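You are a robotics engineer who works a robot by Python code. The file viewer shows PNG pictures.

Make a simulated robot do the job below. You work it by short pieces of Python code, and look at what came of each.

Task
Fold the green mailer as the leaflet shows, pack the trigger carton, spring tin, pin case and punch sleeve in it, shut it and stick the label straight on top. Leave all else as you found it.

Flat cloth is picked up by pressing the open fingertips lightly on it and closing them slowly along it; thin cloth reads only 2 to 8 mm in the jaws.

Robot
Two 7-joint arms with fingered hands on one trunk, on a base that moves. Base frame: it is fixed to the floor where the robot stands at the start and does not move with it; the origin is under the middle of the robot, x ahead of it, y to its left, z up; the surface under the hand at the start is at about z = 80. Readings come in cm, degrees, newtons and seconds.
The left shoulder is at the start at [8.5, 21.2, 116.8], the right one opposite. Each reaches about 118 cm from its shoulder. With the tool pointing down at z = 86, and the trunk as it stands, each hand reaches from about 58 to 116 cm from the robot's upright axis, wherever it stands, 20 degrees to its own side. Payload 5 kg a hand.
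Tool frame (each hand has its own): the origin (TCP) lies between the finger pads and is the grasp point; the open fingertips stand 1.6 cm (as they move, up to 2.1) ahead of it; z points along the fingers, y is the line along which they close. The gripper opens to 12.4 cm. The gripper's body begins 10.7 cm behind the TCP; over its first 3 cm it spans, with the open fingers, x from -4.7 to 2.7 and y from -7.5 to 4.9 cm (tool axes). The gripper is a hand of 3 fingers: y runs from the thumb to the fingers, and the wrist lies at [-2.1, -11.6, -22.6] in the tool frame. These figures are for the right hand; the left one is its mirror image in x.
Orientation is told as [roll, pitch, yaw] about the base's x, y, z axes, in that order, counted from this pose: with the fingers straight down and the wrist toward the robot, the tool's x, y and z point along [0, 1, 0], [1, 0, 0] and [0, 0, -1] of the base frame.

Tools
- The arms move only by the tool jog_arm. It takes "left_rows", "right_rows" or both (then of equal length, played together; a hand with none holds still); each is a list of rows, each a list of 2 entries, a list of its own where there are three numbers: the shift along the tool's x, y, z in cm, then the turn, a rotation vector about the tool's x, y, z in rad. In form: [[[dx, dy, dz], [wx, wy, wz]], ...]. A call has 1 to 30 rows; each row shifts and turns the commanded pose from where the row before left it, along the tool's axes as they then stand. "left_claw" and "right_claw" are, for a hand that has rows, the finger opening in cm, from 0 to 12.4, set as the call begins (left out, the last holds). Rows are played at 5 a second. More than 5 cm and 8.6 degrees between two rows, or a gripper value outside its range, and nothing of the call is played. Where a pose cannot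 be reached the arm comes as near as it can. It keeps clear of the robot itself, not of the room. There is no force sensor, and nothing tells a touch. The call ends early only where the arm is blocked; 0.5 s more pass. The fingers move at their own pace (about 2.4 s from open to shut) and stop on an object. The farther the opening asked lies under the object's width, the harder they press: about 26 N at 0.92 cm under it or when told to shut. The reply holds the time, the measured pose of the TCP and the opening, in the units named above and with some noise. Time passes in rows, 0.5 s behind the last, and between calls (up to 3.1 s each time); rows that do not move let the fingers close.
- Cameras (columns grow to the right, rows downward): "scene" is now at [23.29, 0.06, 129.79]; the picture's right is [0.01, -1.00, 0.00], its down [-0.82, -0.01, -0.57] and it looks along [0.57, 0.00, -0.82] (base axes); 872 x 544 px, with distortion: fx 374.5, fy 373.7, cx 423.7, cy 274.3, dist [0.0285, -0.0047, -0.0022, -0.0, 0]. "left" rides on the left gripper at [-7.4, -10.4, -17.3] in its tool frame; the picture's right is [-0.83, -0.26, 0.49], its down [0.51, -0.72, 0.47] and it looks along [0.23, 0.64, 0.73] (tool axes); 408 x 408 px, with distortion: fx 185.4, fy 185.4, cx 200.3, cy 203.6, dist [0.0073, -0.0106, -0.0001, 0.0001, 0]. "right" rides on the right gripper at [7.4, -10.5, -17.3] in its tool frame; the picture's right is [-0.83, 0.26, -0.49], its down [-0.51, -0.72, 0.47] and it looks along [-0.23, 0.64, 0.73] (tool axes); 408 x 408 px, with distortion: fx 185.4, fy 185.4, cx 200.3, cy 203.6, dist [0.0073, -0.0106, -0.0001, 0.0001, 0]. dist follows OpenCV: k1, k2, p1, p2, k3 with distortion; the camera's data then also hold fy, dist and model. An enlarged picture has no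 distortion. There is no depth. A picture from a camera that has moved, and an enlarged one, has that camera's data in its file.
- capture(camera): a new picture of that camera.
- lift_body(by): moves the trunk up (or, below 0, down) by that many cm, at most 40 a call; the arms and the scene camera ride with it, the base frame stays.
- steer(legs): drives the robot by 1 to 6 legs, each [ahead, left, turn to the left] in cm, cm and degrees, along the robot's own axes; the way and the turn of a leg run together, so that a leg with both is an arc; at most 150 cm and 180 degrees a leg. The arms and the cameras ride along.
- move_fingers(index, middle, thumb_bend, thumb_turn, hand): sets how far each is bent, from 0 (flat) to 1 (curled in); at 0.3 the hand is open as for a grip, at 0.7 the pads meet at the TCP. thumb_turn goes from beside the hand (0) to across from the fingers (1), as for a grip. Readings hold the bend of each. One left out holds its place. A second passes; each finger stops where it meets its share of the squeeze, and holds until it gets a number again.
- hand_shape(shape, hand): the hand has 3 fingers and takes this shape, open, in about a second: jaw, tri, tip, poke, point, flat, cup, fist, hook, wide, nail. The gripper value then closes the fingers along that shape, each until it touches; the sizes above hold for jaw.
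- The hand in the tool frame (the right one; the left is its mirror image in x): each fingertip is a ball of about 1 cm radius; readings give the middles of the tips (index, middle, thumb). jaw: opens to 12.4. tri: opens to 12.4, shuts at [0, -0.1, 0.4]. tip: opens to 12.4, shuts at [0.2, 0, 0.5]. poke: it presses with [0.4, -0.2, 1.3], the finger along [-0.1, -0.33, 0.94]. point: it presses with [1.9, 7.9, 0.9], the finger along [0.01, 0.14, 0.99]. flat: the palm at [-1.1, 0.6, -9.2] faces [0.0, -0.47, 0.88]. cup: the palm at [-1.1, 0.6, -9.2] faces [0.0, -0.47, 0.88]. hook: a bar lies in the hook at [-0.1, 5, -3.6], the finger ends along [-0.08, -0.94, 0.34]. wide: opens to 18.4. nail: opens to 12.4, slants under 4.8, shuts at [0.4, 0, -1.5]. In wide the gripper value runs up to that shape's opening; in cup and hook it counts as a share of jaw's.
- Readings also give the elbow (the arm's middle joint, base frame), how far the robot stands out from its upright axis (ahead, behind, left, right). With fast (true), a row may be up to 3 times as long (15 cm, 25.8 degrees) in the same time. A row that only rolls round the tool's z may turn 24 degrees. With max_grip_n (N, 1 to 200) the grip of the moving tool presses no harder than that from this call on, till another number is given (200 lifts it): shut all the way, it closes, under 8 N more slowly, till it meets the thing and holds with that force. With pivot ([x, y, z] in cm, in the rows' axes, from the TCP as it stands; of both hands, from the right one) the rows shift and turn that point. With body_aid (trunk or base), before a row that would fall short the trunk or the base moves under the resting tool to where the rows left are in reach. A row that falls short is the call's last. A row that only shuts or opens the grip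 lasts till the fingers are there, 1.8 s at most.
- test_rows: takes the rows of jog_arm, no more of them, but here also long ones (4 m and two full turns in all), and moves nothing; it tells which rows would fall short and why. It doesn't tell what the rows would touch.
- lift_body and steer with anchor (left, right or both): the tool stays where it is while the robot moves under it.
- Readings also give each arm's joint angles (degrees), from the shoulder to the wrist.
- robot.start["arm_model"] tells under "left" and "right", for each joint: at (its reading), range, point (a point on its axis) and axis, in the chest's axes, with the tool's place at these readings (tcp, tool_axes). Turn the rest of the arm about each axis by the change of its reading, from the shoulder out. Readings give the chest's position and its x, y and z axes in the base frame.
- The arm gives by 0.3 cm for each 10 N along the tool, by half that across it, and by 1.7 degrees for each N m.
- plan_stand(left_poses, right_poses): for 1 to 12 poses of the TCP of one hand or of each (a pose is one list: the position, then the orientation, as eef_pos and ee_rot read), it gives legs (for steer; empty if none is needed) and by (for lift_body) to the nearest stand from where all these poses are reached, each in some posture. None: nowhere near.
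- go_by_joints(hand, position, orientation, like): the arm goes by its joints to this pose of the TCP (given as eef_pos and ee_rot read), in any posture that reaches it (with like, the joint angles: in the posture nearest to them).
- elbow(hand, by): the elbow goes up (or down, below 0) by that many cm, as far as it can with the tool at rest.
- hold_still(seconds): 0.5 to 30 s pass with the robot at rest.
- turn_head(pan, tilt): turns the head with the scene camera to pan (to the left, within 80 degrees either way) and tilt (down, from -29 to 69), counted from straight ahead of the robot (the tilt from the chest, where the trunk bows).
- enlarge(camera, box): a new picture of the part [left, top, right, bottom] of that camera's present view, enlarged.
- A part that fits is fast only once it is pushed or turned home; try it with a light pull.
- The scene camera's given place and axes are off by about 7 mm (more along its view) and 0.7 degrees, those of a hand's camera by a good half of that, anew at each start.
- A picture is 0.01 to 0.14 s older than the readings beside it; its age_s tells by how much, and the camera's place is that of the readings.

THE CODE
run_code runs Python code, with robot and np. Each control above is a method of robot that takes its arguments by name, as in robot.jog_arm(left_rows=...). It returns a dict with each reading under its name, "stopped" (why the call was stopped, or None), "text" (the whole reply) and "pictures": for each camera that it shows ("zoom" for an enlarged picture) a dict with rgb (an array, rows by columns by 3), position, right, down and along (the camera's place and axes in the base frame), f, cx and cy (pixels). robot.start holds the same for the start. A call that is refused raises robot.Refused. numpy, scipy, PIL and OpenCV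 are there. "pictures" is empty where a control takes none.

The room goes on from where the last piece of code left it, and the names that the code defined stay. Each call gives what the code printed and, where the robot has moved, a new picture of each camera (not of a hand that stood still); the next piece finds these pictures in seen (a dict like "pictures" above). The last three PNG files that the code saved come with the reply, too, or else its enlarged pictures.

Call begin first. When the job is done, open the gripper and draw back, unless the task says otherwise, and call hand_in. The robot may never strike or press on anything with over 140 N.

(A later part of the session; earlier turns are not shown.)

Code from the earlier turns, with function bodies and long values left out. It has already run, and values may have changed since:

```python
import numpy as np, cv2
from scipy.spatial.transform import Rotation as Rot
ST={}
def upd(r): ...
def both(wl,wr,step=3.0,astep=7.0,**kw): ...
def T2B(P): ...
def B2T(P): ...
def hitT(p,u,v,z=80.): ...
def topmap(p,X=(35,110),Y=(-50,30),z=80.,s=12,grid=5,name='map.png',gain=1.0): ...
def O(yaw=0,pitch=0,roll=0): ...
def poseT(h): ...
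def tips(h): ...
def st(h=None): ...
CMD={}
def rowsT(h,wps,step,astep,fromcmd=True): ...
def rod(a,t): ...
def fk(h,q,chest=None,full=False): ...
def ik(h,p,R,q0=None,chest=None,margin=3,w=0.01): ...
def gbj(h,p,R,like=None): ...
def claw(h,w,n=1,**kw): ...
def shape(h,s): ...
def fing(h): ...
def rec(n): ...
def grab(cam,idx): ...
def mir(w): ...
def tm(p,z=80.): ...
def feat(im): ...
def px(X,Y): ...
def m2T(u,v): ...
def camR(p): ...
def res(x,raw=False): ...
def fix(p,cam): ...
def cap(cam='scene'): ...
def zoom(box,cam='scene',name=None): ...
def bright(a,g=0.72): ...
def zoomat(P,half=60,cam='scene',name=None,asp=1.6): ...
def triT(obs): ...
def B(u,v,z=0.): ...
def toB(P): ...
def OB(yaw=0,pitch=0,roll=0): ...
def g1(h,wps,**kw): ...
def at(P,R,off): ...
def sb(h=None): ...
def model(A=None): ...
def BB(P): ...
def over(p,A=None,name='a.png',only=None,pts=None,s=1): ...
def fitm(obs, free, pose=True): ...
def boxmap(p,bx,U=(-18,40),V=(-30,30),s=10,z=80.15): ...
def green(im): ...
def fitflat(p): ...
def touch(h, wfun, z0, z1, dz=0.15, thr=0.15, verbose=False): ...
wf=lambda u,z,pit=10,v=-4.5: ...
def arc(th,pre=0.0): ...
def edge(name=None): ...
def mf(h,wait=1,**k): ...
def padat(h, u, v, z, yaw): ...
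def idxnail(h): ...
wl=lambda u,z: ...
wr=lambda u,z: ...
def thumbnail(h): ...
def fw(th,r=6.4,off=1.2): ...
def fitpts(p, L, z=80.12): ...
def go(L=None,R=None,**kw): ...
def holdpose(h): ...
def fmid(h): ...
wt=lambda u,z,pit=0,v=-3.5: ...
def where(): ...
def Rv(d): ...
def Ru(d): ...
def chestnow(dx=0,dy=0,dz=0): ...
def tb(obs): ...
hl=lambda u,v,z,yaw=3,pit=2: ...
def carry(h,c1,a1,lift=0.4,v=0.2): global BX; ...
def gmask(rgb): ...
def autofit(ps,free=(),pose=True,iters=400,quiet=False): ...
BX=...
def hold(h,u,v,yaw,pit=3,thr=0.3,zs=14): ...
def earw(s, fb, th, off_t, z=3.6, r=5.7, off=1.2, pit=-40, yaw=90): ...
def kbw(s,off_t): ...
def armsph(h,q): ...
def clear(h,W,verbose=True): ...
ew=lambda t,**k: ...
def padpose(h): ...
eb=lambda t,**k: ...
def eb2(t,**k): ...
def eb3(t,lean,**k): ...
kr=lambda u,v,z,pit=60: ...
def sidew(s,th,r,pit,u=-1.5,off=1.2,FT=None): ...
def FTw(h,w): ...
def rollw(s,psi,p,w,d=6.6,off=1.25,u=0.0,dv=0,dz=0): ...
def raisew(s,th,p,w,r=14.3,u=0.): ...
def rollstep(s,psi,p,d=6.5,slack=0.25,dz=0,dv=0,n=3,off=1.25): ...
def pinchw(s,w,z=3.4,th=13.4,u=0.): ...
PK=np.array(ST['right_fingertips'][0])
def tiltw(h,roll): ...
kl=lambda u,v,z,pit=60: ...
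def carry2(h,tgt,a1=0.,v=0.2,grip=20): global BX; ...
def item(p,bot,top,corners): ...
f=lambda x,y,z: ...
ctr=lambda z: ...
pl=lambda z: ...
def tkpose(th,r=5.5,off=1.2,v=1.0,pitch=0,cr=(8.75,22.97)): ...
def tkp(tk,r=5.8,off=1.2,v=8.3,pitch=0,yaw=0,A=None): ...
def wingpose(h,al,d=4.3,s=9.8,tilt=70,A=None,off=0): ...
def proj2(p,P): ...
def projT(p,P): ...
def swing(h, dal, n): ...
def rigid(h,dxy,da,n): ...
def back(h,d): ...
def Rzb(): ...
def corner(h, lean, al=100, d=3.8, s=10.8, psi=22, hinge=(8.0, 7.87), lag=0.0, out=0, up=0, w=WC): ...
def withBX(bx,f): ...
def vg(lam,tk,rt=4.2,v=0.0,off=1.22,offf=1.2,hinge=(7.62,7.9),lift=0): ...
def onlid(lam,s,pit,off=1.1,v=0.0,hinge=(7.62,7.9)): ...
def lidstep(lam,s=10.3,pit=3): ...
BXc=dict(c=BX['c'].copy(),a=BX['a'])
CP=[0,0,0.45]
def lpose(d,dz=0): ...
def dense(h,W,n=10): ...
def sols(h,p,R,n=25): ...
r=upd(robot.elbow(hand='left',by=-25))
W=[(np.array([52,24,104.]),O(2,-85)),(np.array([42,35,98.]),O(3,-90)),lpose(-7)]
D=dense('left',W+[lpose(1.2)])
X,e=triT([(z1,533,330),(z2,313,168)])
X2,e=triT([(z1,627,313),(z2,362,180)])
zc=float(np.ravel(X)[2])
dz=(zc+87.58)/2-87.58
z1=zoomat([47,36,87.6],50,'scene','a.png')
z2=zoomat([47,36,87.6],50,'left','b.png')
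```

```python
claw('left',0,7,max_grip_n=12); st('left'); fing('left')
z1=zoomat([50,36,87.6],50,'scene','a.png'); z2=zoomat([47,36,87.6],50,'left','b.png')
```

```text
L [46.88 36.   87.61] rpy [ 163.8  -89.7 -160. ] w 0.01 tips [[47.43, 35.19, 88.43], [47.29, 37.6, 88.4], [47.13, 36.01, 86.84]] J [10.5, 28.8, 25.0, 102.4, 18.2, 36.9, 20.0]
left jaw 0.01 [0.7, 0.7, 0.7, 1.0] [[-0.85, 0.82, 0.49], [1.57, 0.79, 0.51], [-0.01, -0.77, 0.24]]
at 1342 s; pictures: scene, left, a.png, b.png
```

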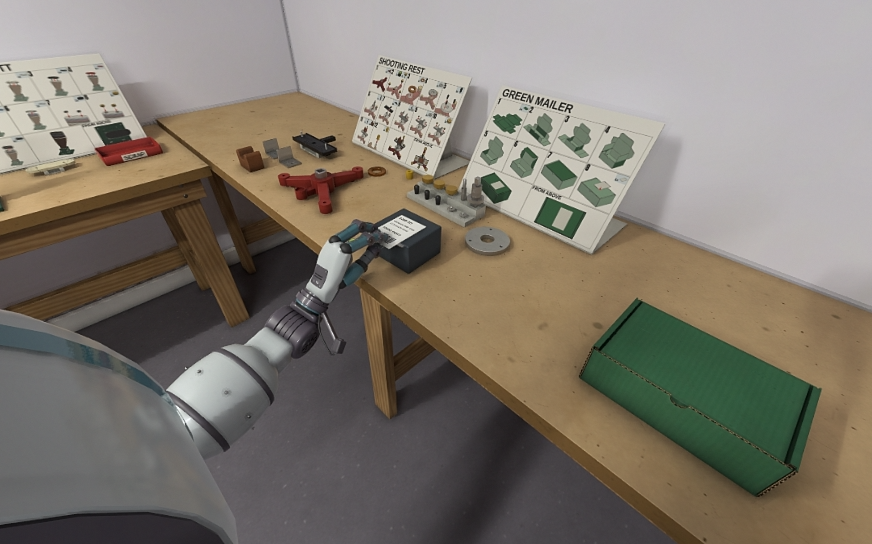

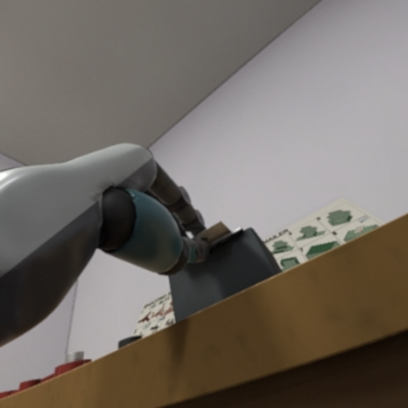

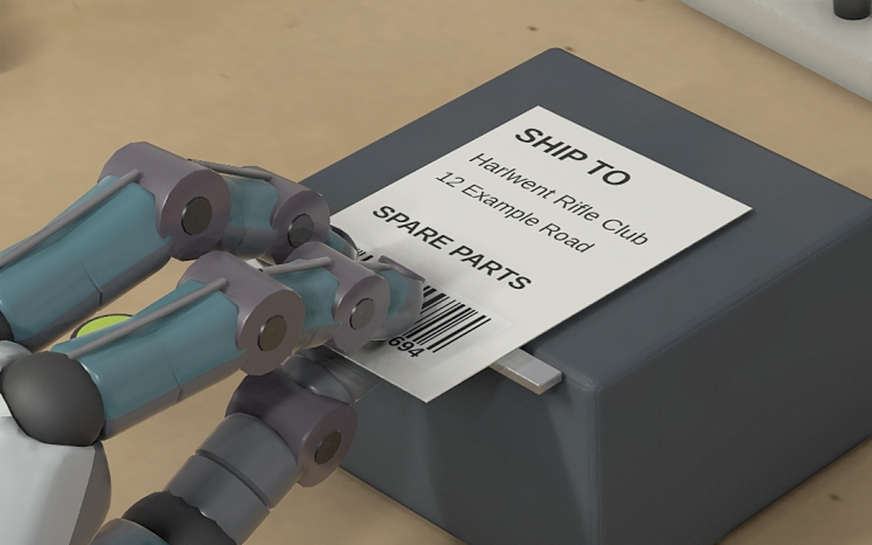

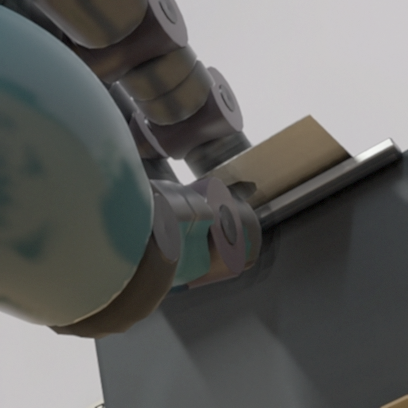

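```python
go(L=[lpose(0.4,0.35),lpose(-1.4,0.9)],step=0.4); st('left'); fing('left')
z1=zoomat([50,36,87.6],50,'scene','a.png'); z2=zoomat([47,36,87.6],60,'left','b.png')
```

```text
L [44.35 35.79 88.53] rpy [ 164.7  -89.7 -160.8] w 0.01 tips [[44.89, 34.97, 89.35], [44.61, 37.35, 89.28], [44.59, 35.79, 87.76]] J [7.1, 28.2, 27.1, 105.4, 18.7, 36.7, 20.5]
left jaw 0.01 [0.7, 0.7, 0.7, 1.0] [[-0.85, 0.82, 0.49], [1.54, 0.75, 0.37], [-0.01, -0.77, 0.24]]
at 1344 s; pictures: scene, left, a.png, b.png
```

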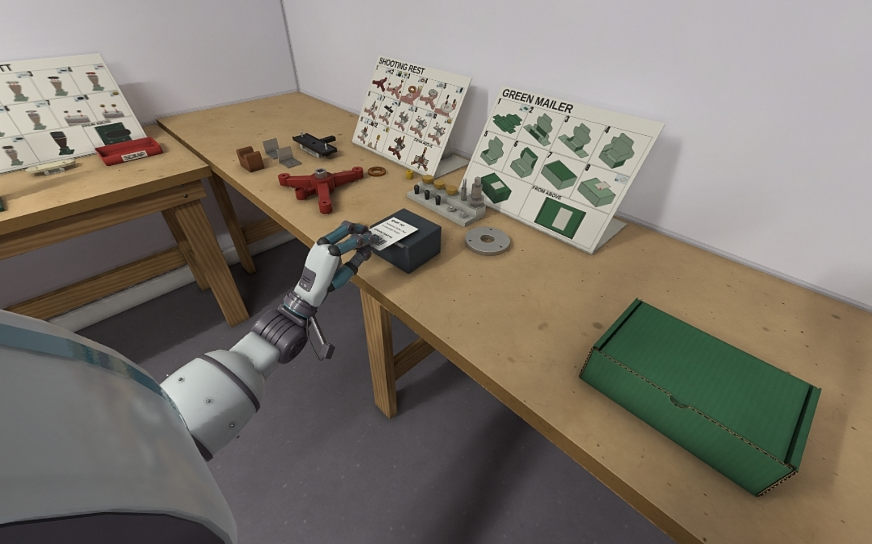

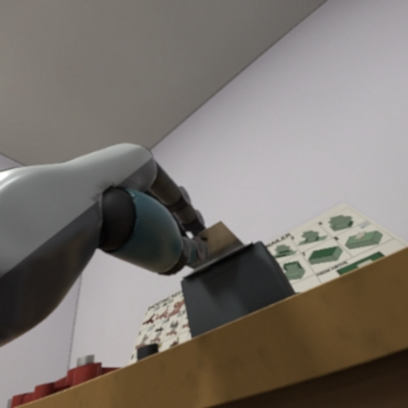

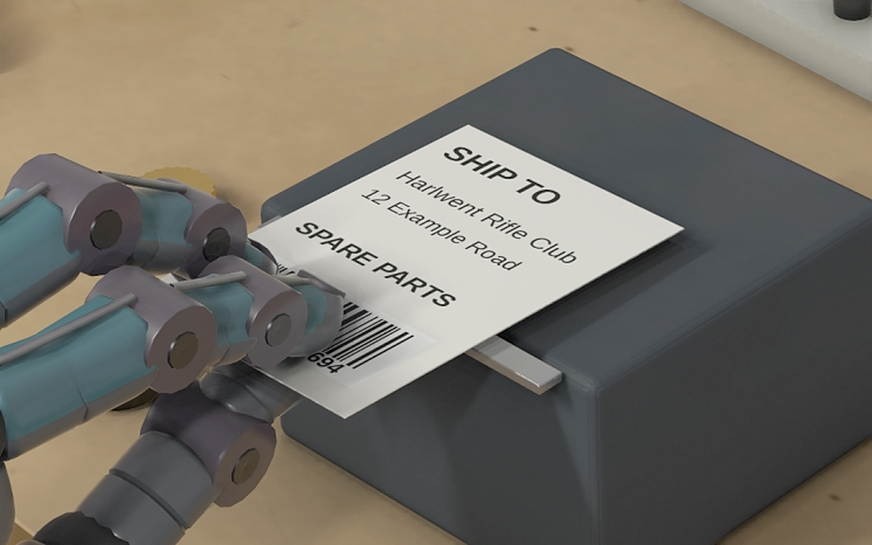

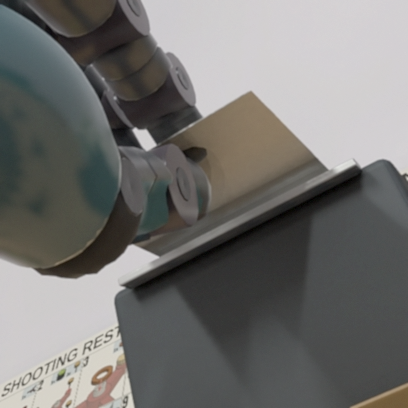

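```python
BX.update(c=BXc['c'].copy(),a=BXc['a'])
go(L=[lpose(-3,9)],step=2)
W=[(np.array([50,10,99.]),O(0,-88)),at(B(-6,-2,17),OB(0,-84),CP)]
D=dense('left',W+[at(B(-4.5,-2,10.6),OB(0,-76),CP)]); clear('left',D); go(L=W,test=True)
go(L=W,step=3); st('left'); fing('left'); print(B2T(ST['left_elbow']))
upd(robot.turn_head(pan=0,tilt=44))
z1=zoomat(B(0,-2,14),90,'scene','a.png'); z3=zoomat(B(0,-2,17),80,'right','b.png')
```

```text
left {'table': (5.1, 7)} [ 19. -20. -14. 121.  -9.   2. -15.]
every row is in reach
left fingertips at the last pose, as now bent (base frame): [[59.1, -0.5, 97.7], [58.1, 1.7, 97.7], [58.5, 0.1, 96.2]]
L [ 53.61 -22.73  97.14] rpy [ -2.6 -84.5   2.1] w 0.01 tips [[54.17, -23.59, 97.91], [54.12, -21.25, 97.88], [53.77, -22.75, 96.35]] J [34.8, 11.9, -37.1, 124.1, 87.6, 36.7, -96.5]
left jaw 0.01 [0.7, 0.71, 0.7, 1.0] [[-0.85, 0.82, 0.49], [1.48, 0.79, 0.42], [-0.01, -0.77, 0.24]]
[-0.24  6.24 69.75]
at 1353 s; pictures: scene, left, a.png, b.png
```

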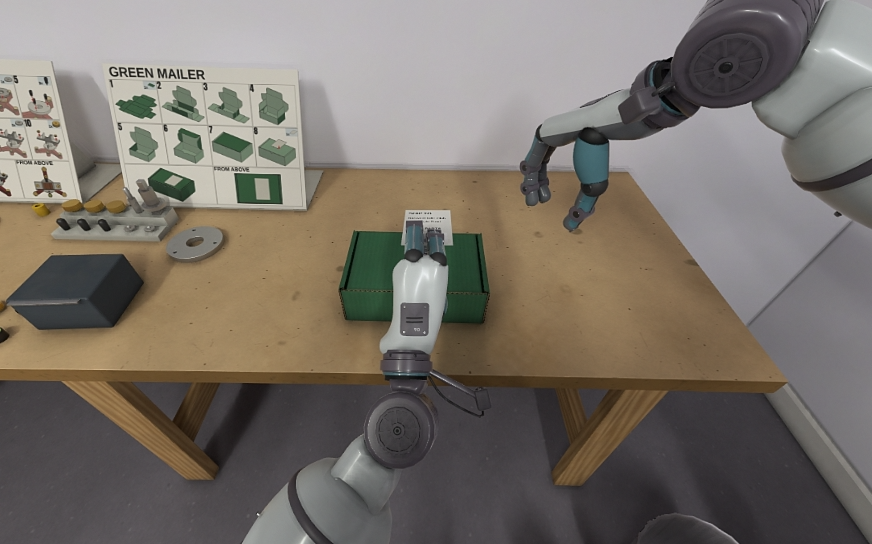

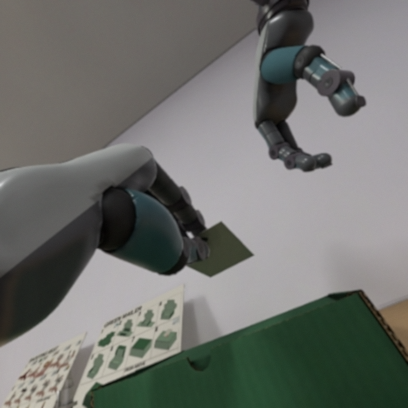

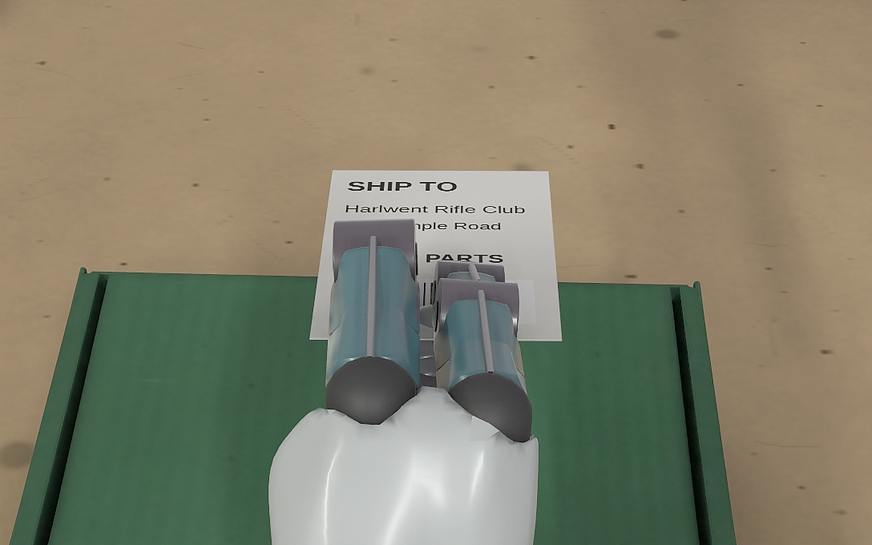

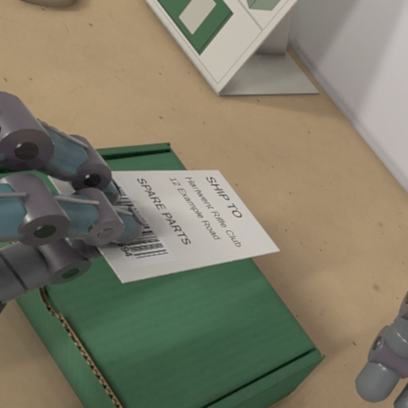

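```python
LC={}
for k,a,b in (('farL',(332,170),(218,170)),('farR',(548.5,171),(279,251)),('nearR',(562,341),(122,282))):
    X,e=triT([(z1,*a),(z3,*b)]); LC[k]=np.ravel(X); print(k,toB(LC[k]),e)
LC['nearL']=LC['farL']+LC['nearR']-LC['farR']; print(projT(z1,LC['nearL']))
p,R=poseT('left'); LT={k:R.T@(v-p) for k,v in LC.items()}; print(LT)
d=LC['farR']-LC['nearR']; w=LC['farL']-LC['farR']; print(np.linalg.norm(d),np.linalg.norm(w),np.degrees(np.arctan2(d[1],d[0])),np.degrees(np.arctan2(-w[0],w[1])),np.degrees(np.arcsin(d[2]/11.4)))
zs=zoomat(B(0,0,7.9),90,'scene','a.png'); zr=zoomat(B(0,-2,7.9),100,'right','b.png'); zl=zoomat(B(0,-2,16.5),50,'left','c.png')
```

```text
farL [ 3.8   1.8  15.63] [0.04, 0.04]
farR [ 3.7  -5.8  15.81] [0.03, 0.03]
nearR [-7.46 -5.74 17.39] [0.06, 0.06]
[[308.11 337.02]]
{'farL': array([ 3.63, -0.46, 10.33]), 'farR': array([-3.97, -0.32, 10.25]), 'nearR': array([-3.95,  0.17, -1.01]), 'nearL': array([ 3.65,  0.03, -0.93])}
11.271498216636576 7.6041191927914245 -0.5201414217985734 -0.9271922503300303 -7.986119427939477
at 1353 s; pictures: a.png, b.png, c.png
```

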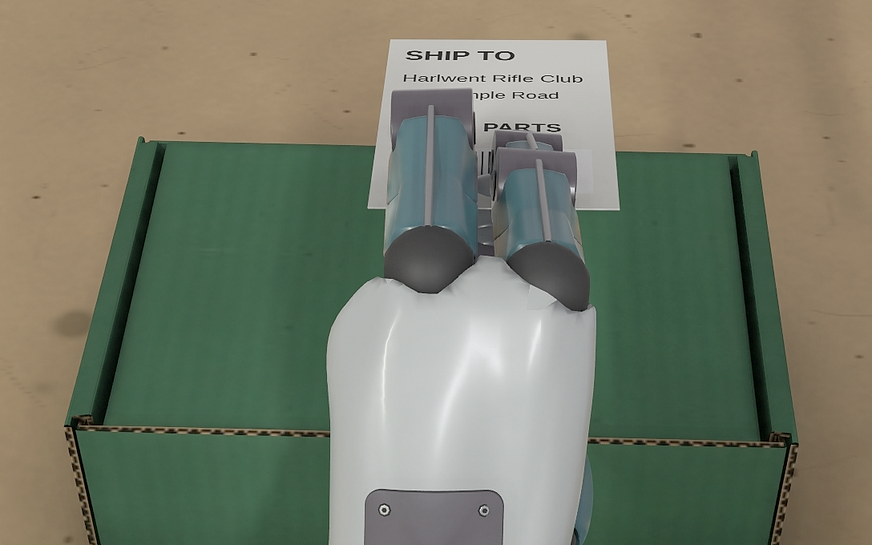

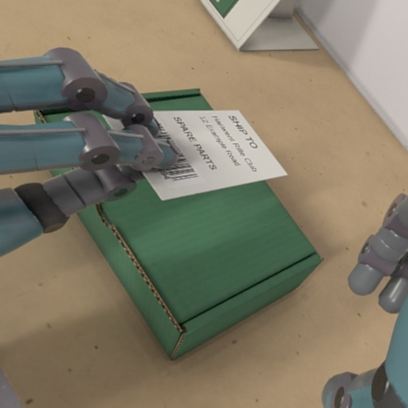

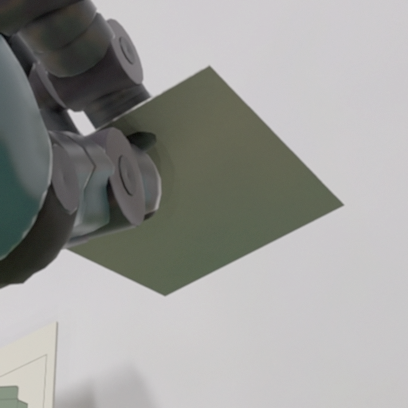

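```python
for k,a,b,c in (('farL',(332,170),(218,170),(165,296)),('farR',(548.5,171),(279,251),(344,205)),('nearR',(562,341),(122,282),(209,65))):
    X,e=triT([(z1,*a),(z3,*b),(zl,*c)]); LC[k]=np.ravel(X); print(k,toB(LC[k]),e)
LC['nearL']=LC['farL']+LC['nearR']-LC['farR']
p,R=poseT('left'); LT={k:R.T@(v-p) for k,v in LC.items()}; print(LT)
C4=np.array([hitT(zs,u,v,88.03) for u,v in ((139,139),(755,152),(798,444),(66,426))]).reshape(4,3); print(toB(C4))
for i,j in ((0,1),(3,2)): d=C4[i]-C4[j]; print('yaw',np.degrees(np.arctan2(-d[0],d[1])),np.linalg.norm(d))
for i,j in ((0,3),(1,2)): d=C4[i]-C4[j]; print('yaw',np.degrees(np.arctan2(d[1],d[0])),np.linalg.norm(d))
print(triT([(zs,755,152),(zr,323,259)]),triT([(zs,139,139),(zr,199,89)]),triT([(zs,798,444),(zr,186,335)]))
# thumb underside in the tool frame (plane x=0)
def hitplane(pic,u,v,P0,n):
    a=np.ravel(hitT(pic,u,v,80.)); c=B2T(pic['position']); d=a-c; return c+d*((P0-c)@n)/(d@n)
for uv in ((137,188),(128,196),(112,201),(85,207),(62,222),(45,232),(20,248)): print((R.T@(hitplane(zr,*uv,p,R[:,0])-p)).round(2))
shape('right','poke'); claw('right',12.4,2); fing('right'); print(PK)
```

```text
farL [ 3.94  1.88 15.48] [0.08, 0.07, 0.05]
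farR [ 3.88 -5.75 15.63] [0.08, 0.06, 0.04]
nearR [-7.41 -5.71 17.32] [0.08, 0.06, 0.03]
{'farL': array([ 3.71, -0.59, 10.49]), 'farR': array([-3.92, -0.47, 10.45]), 'nearR': array([-3.92,  0.11, -0.96]), 'nearL': array([ 3.71, -0.01, -0.91])}
[[  7.57  12.11   8.03]
 [  7.52 -12.27   8.03]
 [ -8.21 -12.29   8.03]
 [ -8.09  12.15   8.03]]
yaw -0.3200814213332371 24.380581067220337
yaw -0.490758481135196 24.44027212815127
yaw -0.3732134845247219 15.657396718382138
yaw -0.15594383791790345 15.730258981537073
(array([ 67.51, -33.19,  88.07]), [0.02, 0.02]) (array([67.75, -8.8 , 88.01]), [0.04, 0.04]) (array([ 52.04, -33.14,  87.87]), [0.1, 0.1])
[-0.   -3.77  0.11]
[-0.   -4.55 -0.42]
[ 0.   -4.76 -1.52]
[-0.   -4.8  -3.26]
[-0.  -6.  -4.6]
[ 0.   -6.75 -5.58]
[ 0.   -7.98 -6.99]
right poke 0.0 [0.7, 0.93, 1.0, 1.0] [[0.49, 0.18, 0.4], [-1.27, -0.46, -5.75], [0.92, -0.4, -4.9]]
[0.37 0.08 0.42]
at 1355 s; pictures: scene, right
```

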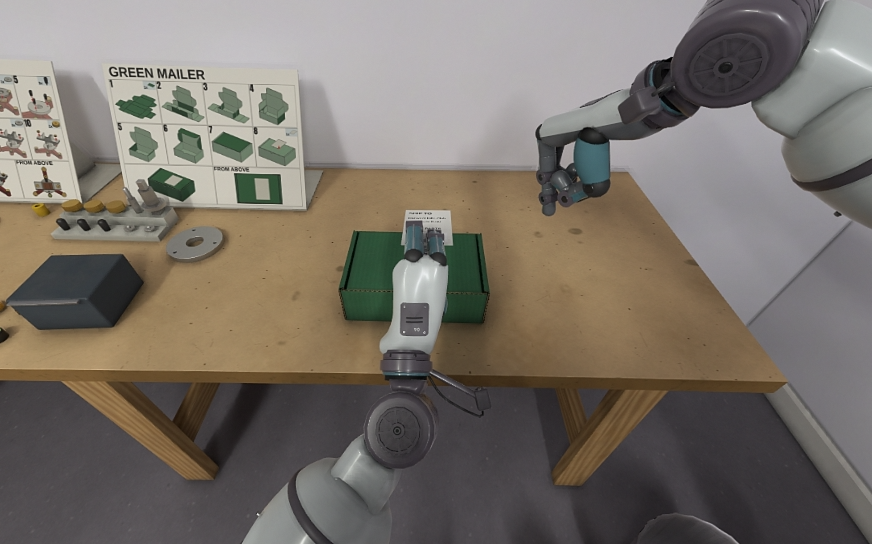

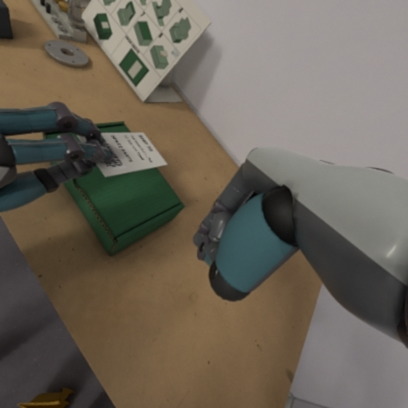

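```python
BX.update(c=np.array(B(-0.25,-0.07)[:2]),a=-0.33)
FE=(LT['farL']+LT['farR'])/2; ax=FE-(LT['nearL']+LT['nearR'])/2; ax/=np.linalg.norm(ax)
bx=LT['farL']-LT['farR']; bx-=ax*(bx@ax); bx/=np.linalg.norm(bx); Ml=np.array([ax,bx,np.cross(ax,bx)]).T
def lab(tau,h,u=5.7,v=-2.02):
    t=np.radians(tau); a=np.array([np.cos(t),0,-np.sin(t)]); b=np.array([0,1.,0]); Rw=Rzb()@np.array([a,b,np.cross(a,b)]).T
    return at(B(u,v,8.02+h),Rw@Ml.T,FE)
W=[lab(20,4),lab(20,1.0)]
clear('left',dense('left',W+[lab(20,0)]))
Rp=OB(80,0)
WR_=[at(B(4,-14,17),Rp,PK),at(B(4.4,-2,14),Rp,PK)]
clear('right',dense('right',WR_+[at(B(4.4,-2,9),Rp,PK)]))
go(L=W,step=1.5); go(L=W[-1:]); sb('left')
go(R=WR_); sb('right')
z1=zoomat(B(0,-2,9),70,'scene','a.png'); z3=zoomat(B(0,-2,9.5),80,'right','b.png'); z2=zoomat(B(-6,-2,9.5),70,'left','c.png')
```

```text
left {'table': (6.2, 7)} [  34.   11.  -36.  123.  105.   37. -111.]
right {} [101.  33. -65.  90.  90. -70. -29.]
L tcp [-4.12 -1.79 12.53] rpy [  2.3 -73.1  -2.8] w 0.01 tips [[-3.38, -2.75, 13.15], [-3.49, -0.17, 13.07], [-4.08, -1.85, 11.68]] bend [0.7, 0.71, 0.7, 1.0]
R tcp [ 4.96 -2.13 14.54] rpy [ 0.2  0.1 79.7] w 0.0 tips [[4.51, -1.86, 14.14], [6.15, -2.8, 20.29], [4.12, -2.4, 19.5]] bend [0.7, 0.93, 1.0, 1.0]
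at 1360 s; pictures: scene, right, left, a.png, b.png, c.png
```

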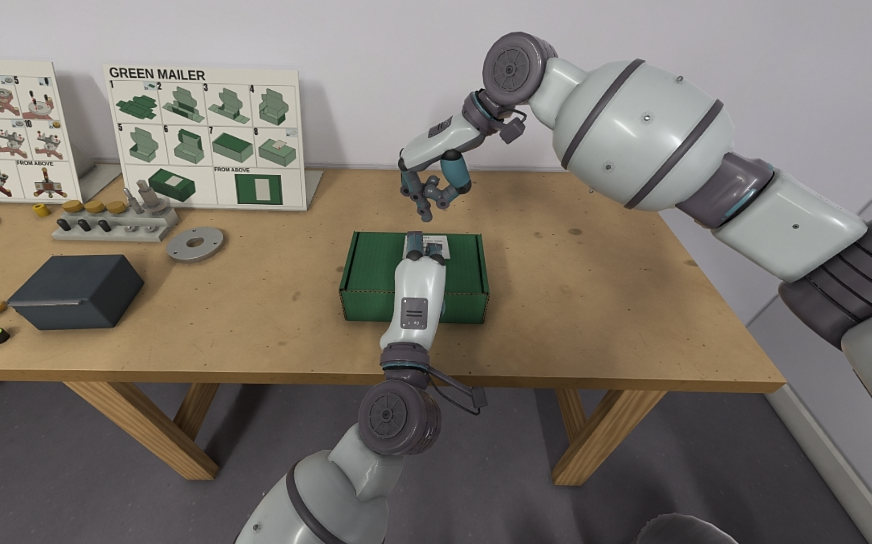

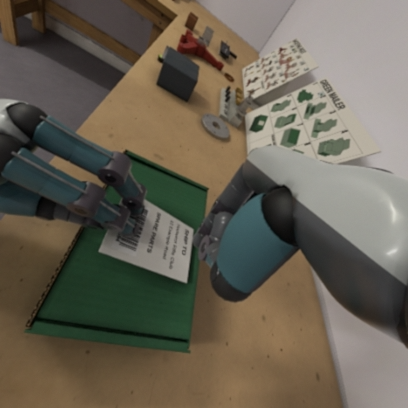

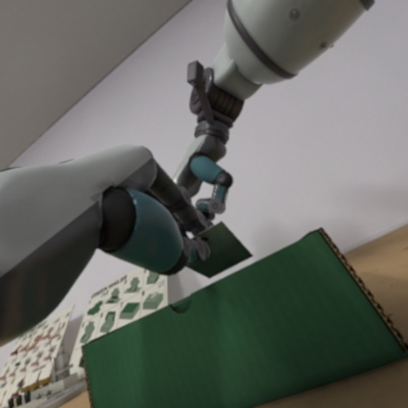

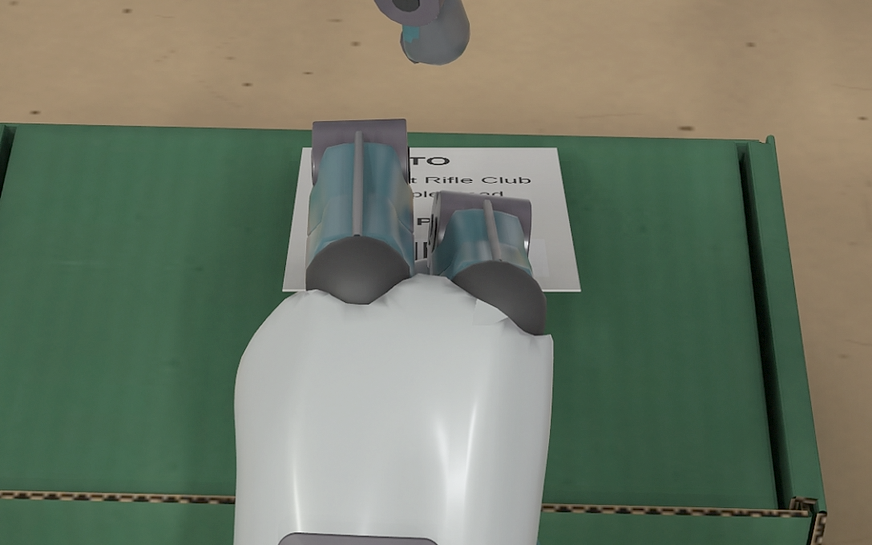

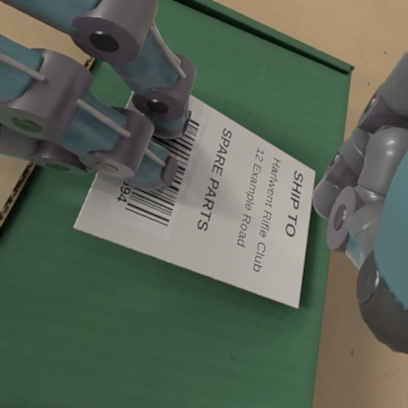

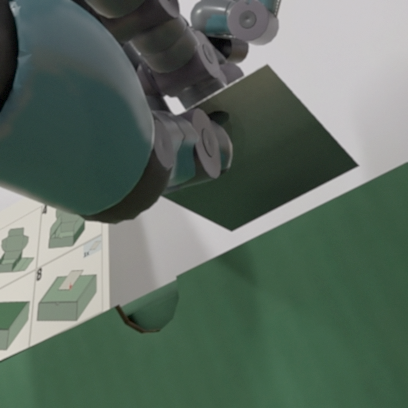

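```python
for k,a,b,c in (('farL',(302,147),(315,170),(231,231)),('farR',(556,148),(298,307),(358,166)),('nearR',(580,291),(74,227),(268,64))):
    X,e=triT([(z1,*a),(z3,*b),(z2,*c)]); LC[k]=np.ravel(X); X2,e2=triT([(z1,*a),(z3,*b)]); print(k,toB(LC[k]),e,toB(X2))
c3=cap('right')
print('box in right cam',toB(np.array([hitT(c3,u,v,88.03) for u,v in ((208,188),(190,352),(27,331),(126,151))]).reshape(4,3)))
print('label in right cam',toB(np.array([hitT(z3,315,170,LC['farL'][2]),hitT(z3,298,307,LC['farR'][2]),hitT(z3,74,227,LC['nearR'][2])]).reshape(3,3)))
print('lid back edge scene',toB(np.array([hitT(z1,15,124,88.03),hitT(z1,745,141,88.03)]).reshape(2,3)))
print('label scene',toB(np.array([hitT(z1,302,147,LC['farL'][2]),hitT(z1,556,148,LC['farR'][2]),hitT(z1,283,291,LC['nearR'][2]),hitT(z1,580,291,LC['nearR'][2])]).reshape(4,3)))
```

```text
farL [5.61 2.11 9.  ] [0.02, 0.07, 0.08] [5.56 2.13 9.05]
farR [ 5.78 -5.47  9.04] [0.02, 0.04, 0.02] [ 5.79 -5.46  9.03]
nearR [-4.92 -5.68 12.88] [0.03, 0.03, 0.05] [-4.92 -5.65 12.85]
box in right cam [[  7.71  12.19   8.03]
 [  7.86 -12.17   8.03]
 [ -7.69 -12.15   8.03]
 [ -7.68  11.95   8.03]]
label in right cam [[ 5.61  2.19  9.  ]
 [ 5.8  -5.43  9.04]
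 [-4.91 -5.65 12.88]]
lid back edge scene [[  7.66  11.11   8.03]
 [  7.58 -11.38   8.03]]
label scene [[ 5.59  2.11  9.  ]
 [ 5.75 -5.48  9.04]
 [-5.2   1.9  12.88]
 [-4.95 -5.66 12.88]]
at 1360 s; pictures: none, as the robot has not moved
```

```python
def lab2(tau,h,du=0.0):
    p,R=lab(tau,h); c=p+R@FE; Q=Rot.from_euler('z',-1.2,degrees=True).as_matrix()
    return (c+Rzb()@np.array([du,-0.33,0])+Q@(p-c),Q@R)
go(L=[lab2(20,0.8)],step=0.5); go(L=[lab2(20,0.35)],step=0.3); go(L=[lab2(20,0.35)]); sb('left')
z1=zoomat(B(0,-2,9),70,'scene','a.png'); z3=zoomat(B(0,-2,9.5),80,'right','b.png'); z2=zoomat(B(-6,-2,9.5),70,'left','c.png')
```

```text
L tcp [-4.04 -2.01 11.84] rpy [  2.3 -73.1  -3.9] w 0.01 tips [[-3.38, -2.8, 12.5], [-3.35, -0.44, 12.52], [-3.99, -2.07, 10.99]] bend [0.7, 0.71, 0.7, 1.0]
at 1361 s; pictures: scene, left, a.png, b.png, c.png
```

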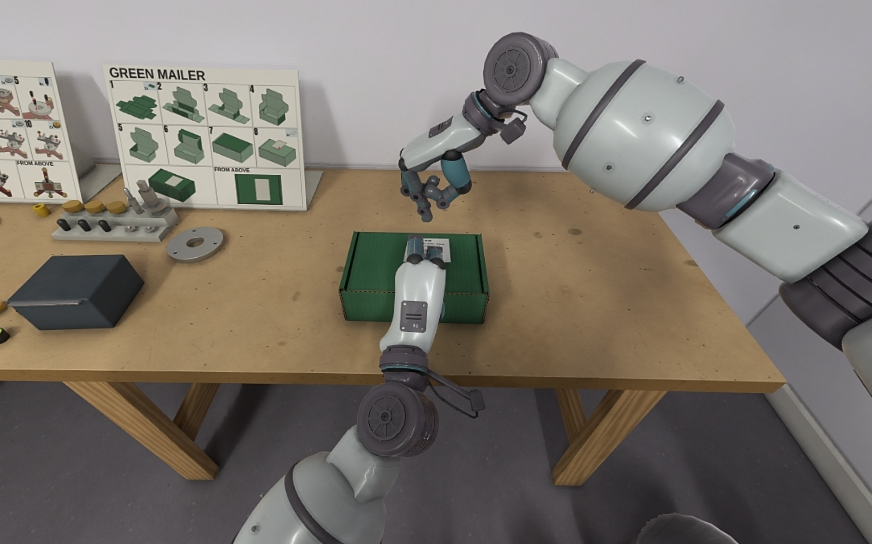

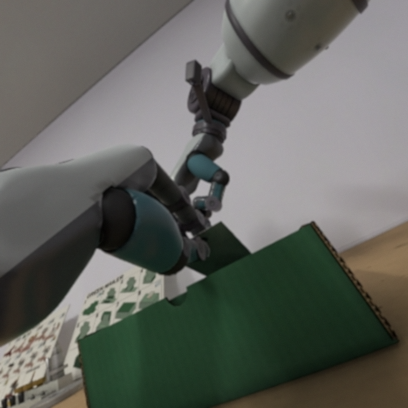

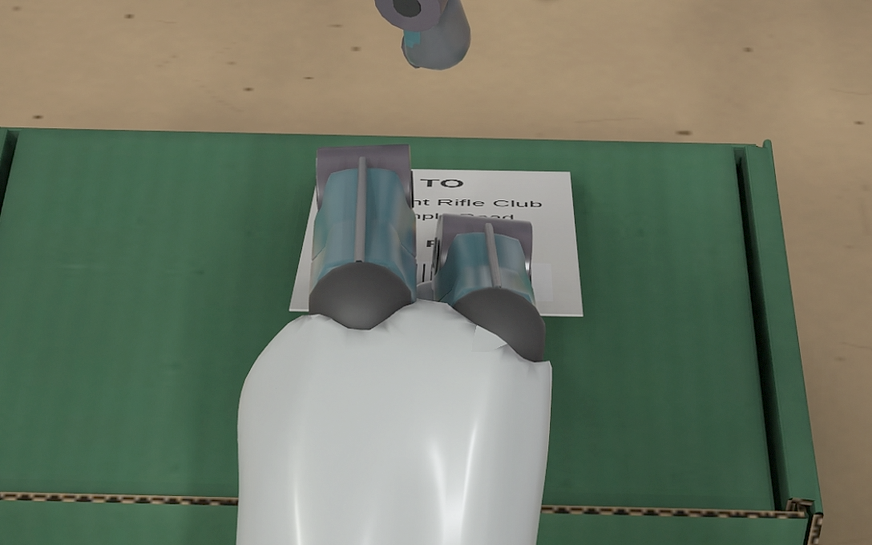

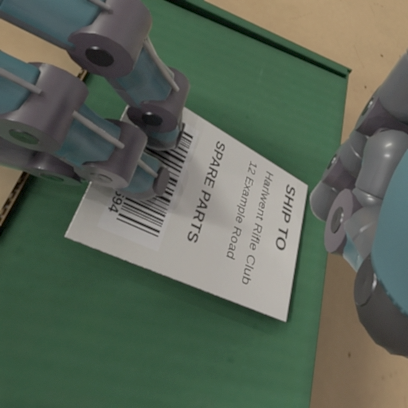

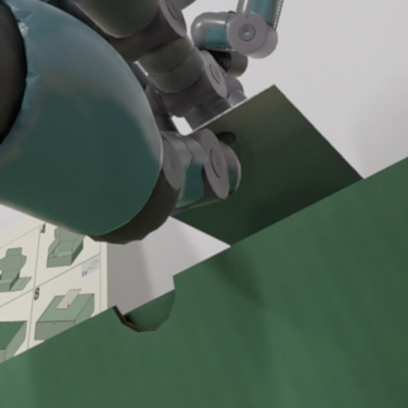

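```python
for k,a,b in (('farR',(569.5,172),(287,321)),('nearR',(582.5,317),(64,236))):
    X2,e2=triT([(z1,*a),(z3,*b)]); LC[k]=np.ravel(X2); print(k,toB(X2),e2)
print('farL',toB(hitT(z3,307,184,LC['farR'][2])))
go(L=[lab2(20,-0.1)],step=0.25); go(L=[lab2(20,-0.1)]); sb('left')
# fingertip over a point 1.5 cm from the far edge
t=np.radians(20); cu,cz=5.75-1.5*np.cos(t)+1.05*np.sin(t),8.0+1.5*np.sin(t)+1.05*np.cos(t); print(cu,cz)
pk=np.array(ST['right_fingertips'][0]); print(pk)
fp=lambda z,u=cu,v=-2.05: at(B(u,v,z),Rp,pk)
zt,e=touch('right',fp,cz+0.6,cz-0.45,dz=0.15,thr=0.22,verbose=True); sb('right'); sb('left')
z1=zoomat(B(0,-2,9),70,'scene','a.png'); z3=zoomat(B(0,-2,9.5),90,'right','b.png')
```

```text
farR [ 5.74 -5.94  8.31] [0.0, 0.0]
nearR [-5.11 -5.8  12.22] [0.02, 0.02]
farL [5.66 1.68 8.31]
L tcp [-4.17 -1.98 11.37] rpy [  2.3 -73.1  -3.9] w 0.01 tips [[-3.5, -2.76, 12.03], [-3.48, -0.4, 12.05], [-4.12, -2.04, 10.52]] bend [0.7, 0.71, 0.7, 1.0]
4.69958221931309 9.499707466813708
[0.49 0.18 0.4 ]
9.95 0.03 [ 9.93 16.09 15.29]
9.8 0.1 [ 9.85 16.01 15.21]
9.65 0.02 [ 9.62 15.78 14.98]
9.5 0.07 [ 9.52 15.68 14.88]
9.35 0.22 [ 9.52 15.68 14.88]
err right [ 0.05 -0.02 -0.3 ] 0.6
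9.2 0.35 [ 9.5  15.66 14.86]
R tcp [ 5.1  -2.29  9.9 ] rpy [-0.4  0.1 79.6] w 0.0 tips [[4.56, -2.12, 9.5], [6.23, -2.96, 15.66], [4.2, -2.56, 14.86]] bend [0.71, 0.93, 1.0, 1.0]
L tcp [-4.19 -1.97 11.38] rpy [  2.3 -73.1  -3.9] w 0.01 tips [[-3.62, -2.93, 11.97], [-3.51, -0.39, 12.06], [-4.14, -1.95, 10.54]] bend [0.71, 0.71, 0.7, 1.0]
at 1367 s; pictures: scene, right, left, a.png, b.png
```

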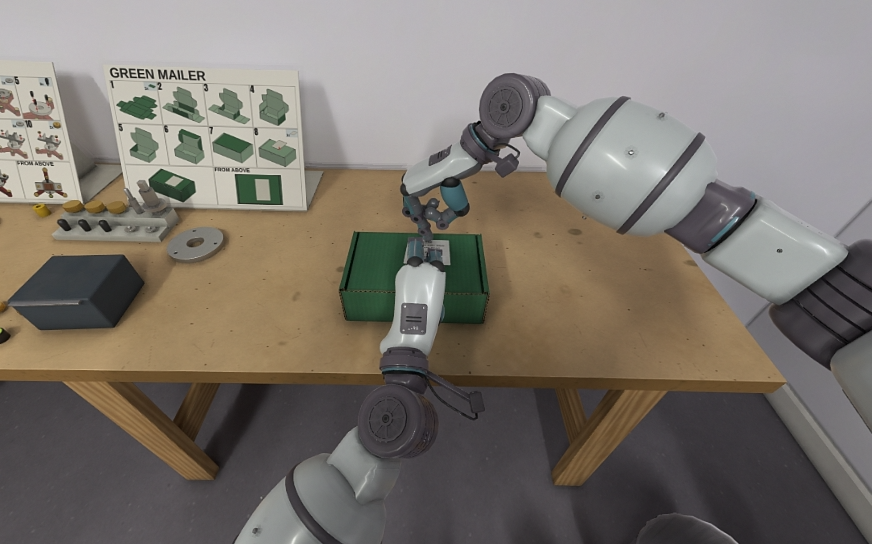

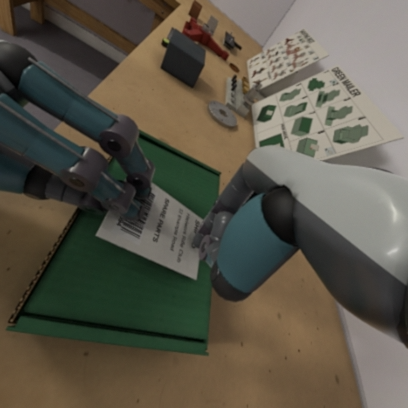

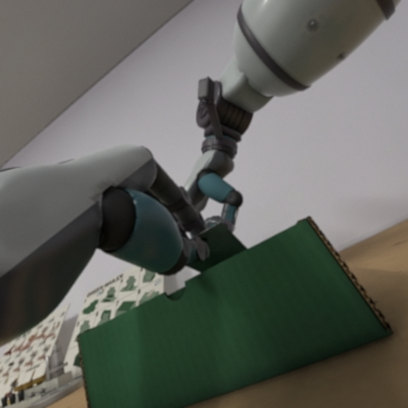

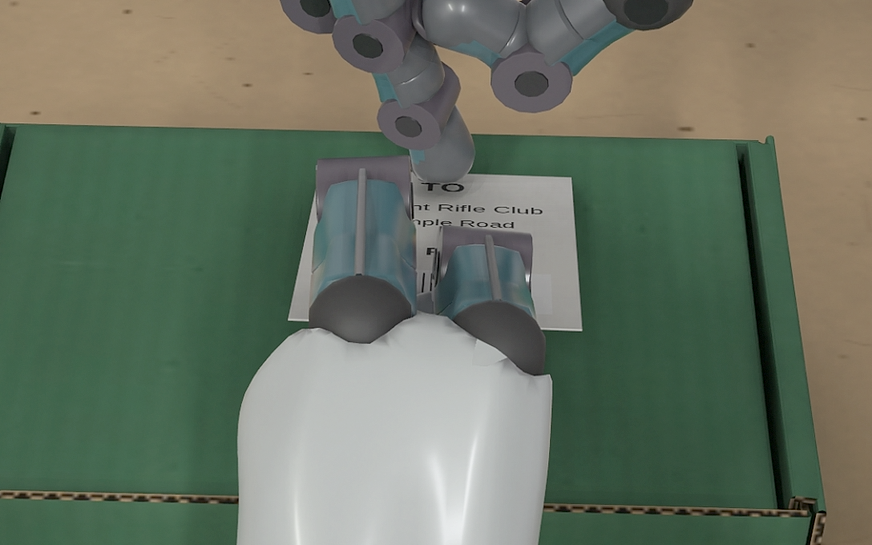

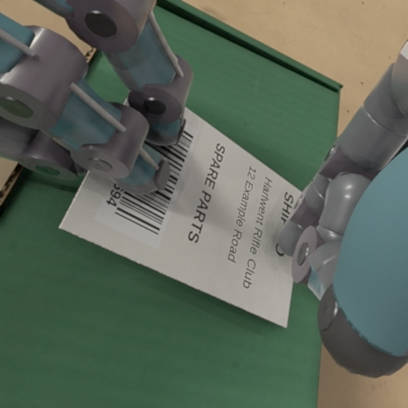

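```python
mf('left',wait=0,index=0.6,middle=0.6); sb('left')
p,R=CMD['left']; back_=Rzb()@np.array([-1.,0,0])
go(L=[(p+back_*d+np.array([0,0,z]),R) for d,z in ((0.6,0),(1.2,0),(1.8,-0.1),(2.4,-0.3),(3.0,-0.5))],step=0.25)
upd(robot.hold_still(seconds=0.5)); sb('left'); sb('right')
z1=zoomat(B(0,-2,9),70,'scene','a.png'); z3=zoomat(B(0,-2,9),90,'right','b.png')
```

```text
left fingers 1.58 [0.63, 0.62, 0.71, 1.0] [[-0.83, 2.16, 0.41], [1.6, 2.19, 0.31], [0.01, -0.85, 0.4]]
L tcp [-4.21 -1.98 11.39] rpy [  2.3 -73.1  -3.9] w 1.58 tips [[-3.22, -2.86, 13.33], [-3.23, -0.43, 13.41], [-4.07, -1.96, 10.46]] bend [0.63, 0.62, 0.71, 1.0]
L tcp [-7.16 -1.98 10.91] rpy [  2.3 -73.1  -3.9] w 1.85 tips [[-6.01, -2.81, 13.06], [-5.95, -0.45, 13.09], [-7.01, -2.0, 9.99]] bend [0.6, 0.6, 0.72, 1.0]
R tcp [ 5.25 -2.38  9.68] rpy [-0.3  0.4 79.7] w 0.0 tips [[4.87, -2.15, 9.31], [6.39, -3.01, 15.44], [4.36, -2.62, 14.64]] bend [0.71, 0.93, 1.0, 1.0]
at 1372 s; pictures: scene, right, left, a.png, b.png
```

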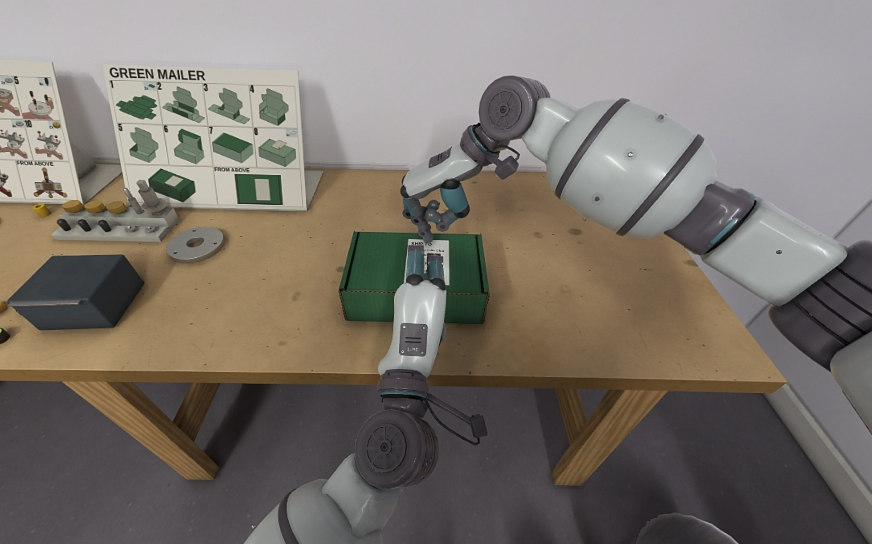

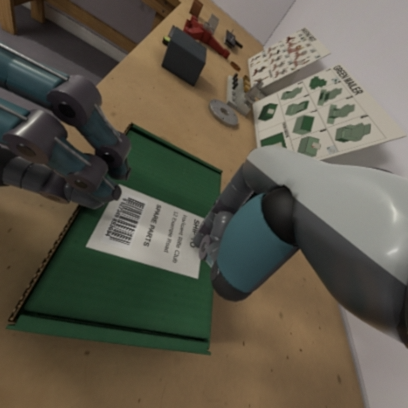

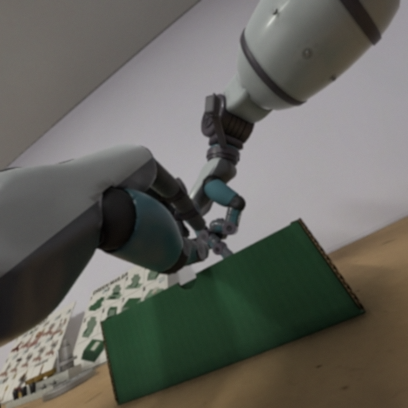

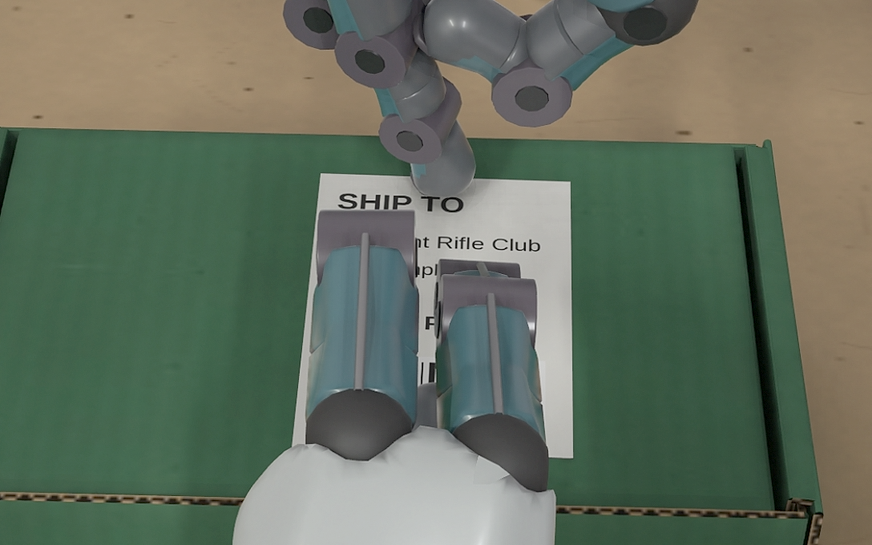

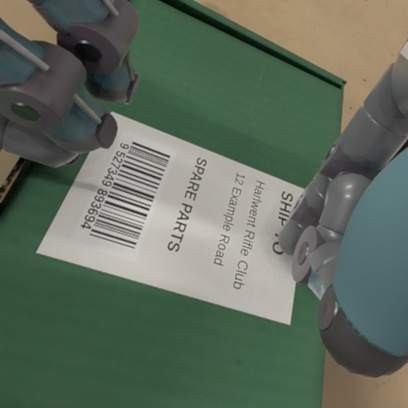

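```python
p,R=CMD['left']
go(L=[(p+np.array([-1.5,0,3]),R),(p+np.array([-2,8,12]),R),(np.array([55,8,104.]),O(0,-70))],step=2.5)
go(R=[fp(13,3,-2.05)],step=1)
z1=zoomat(B(0,0,8),85,'scene','a.png'); z3=zoomat(B(0,-2,8),110,'right','b.png')
def labelfit(pic,z=88.0):
    im=pic['rgb'].astype(float); Q=projT(pic,BB(np.array([[7,3.5,8],[7,-7.5,8],[-7.3,-7.5,8],[-7.3,3.5,8]])))
    m=np.zeros(im.shape[:2],np.uint8); cv2.fillPoly(m,[Q.astype(np.int32)],1)
    wh=((im.min(2)>0.78*im.max(2))&(im.mean(2)>140)&(m>0)).astype(np.uint8)
    cs,_=cv2.findContours(wh,cv2.RETR_EXTERNAL,cv2.CHAIN_APPROX_NONE); c=max(cs,key=cv2.contourArea)[:,0]
    P=np.array([np.ravel(toB(hitT(pic,u,v,z)))[:2] for u,v in c[::3]],np.float32); return cv2.minAreaRect(P)
print(labelfit(z1))
```

```text
((-0.1253814697265625, -2.0689289569854736), (7.593358993530273, 11.729714393615723), 88.9102783203125)
at 1378 s; pictures: scene, right, left, a.png, b.png
```

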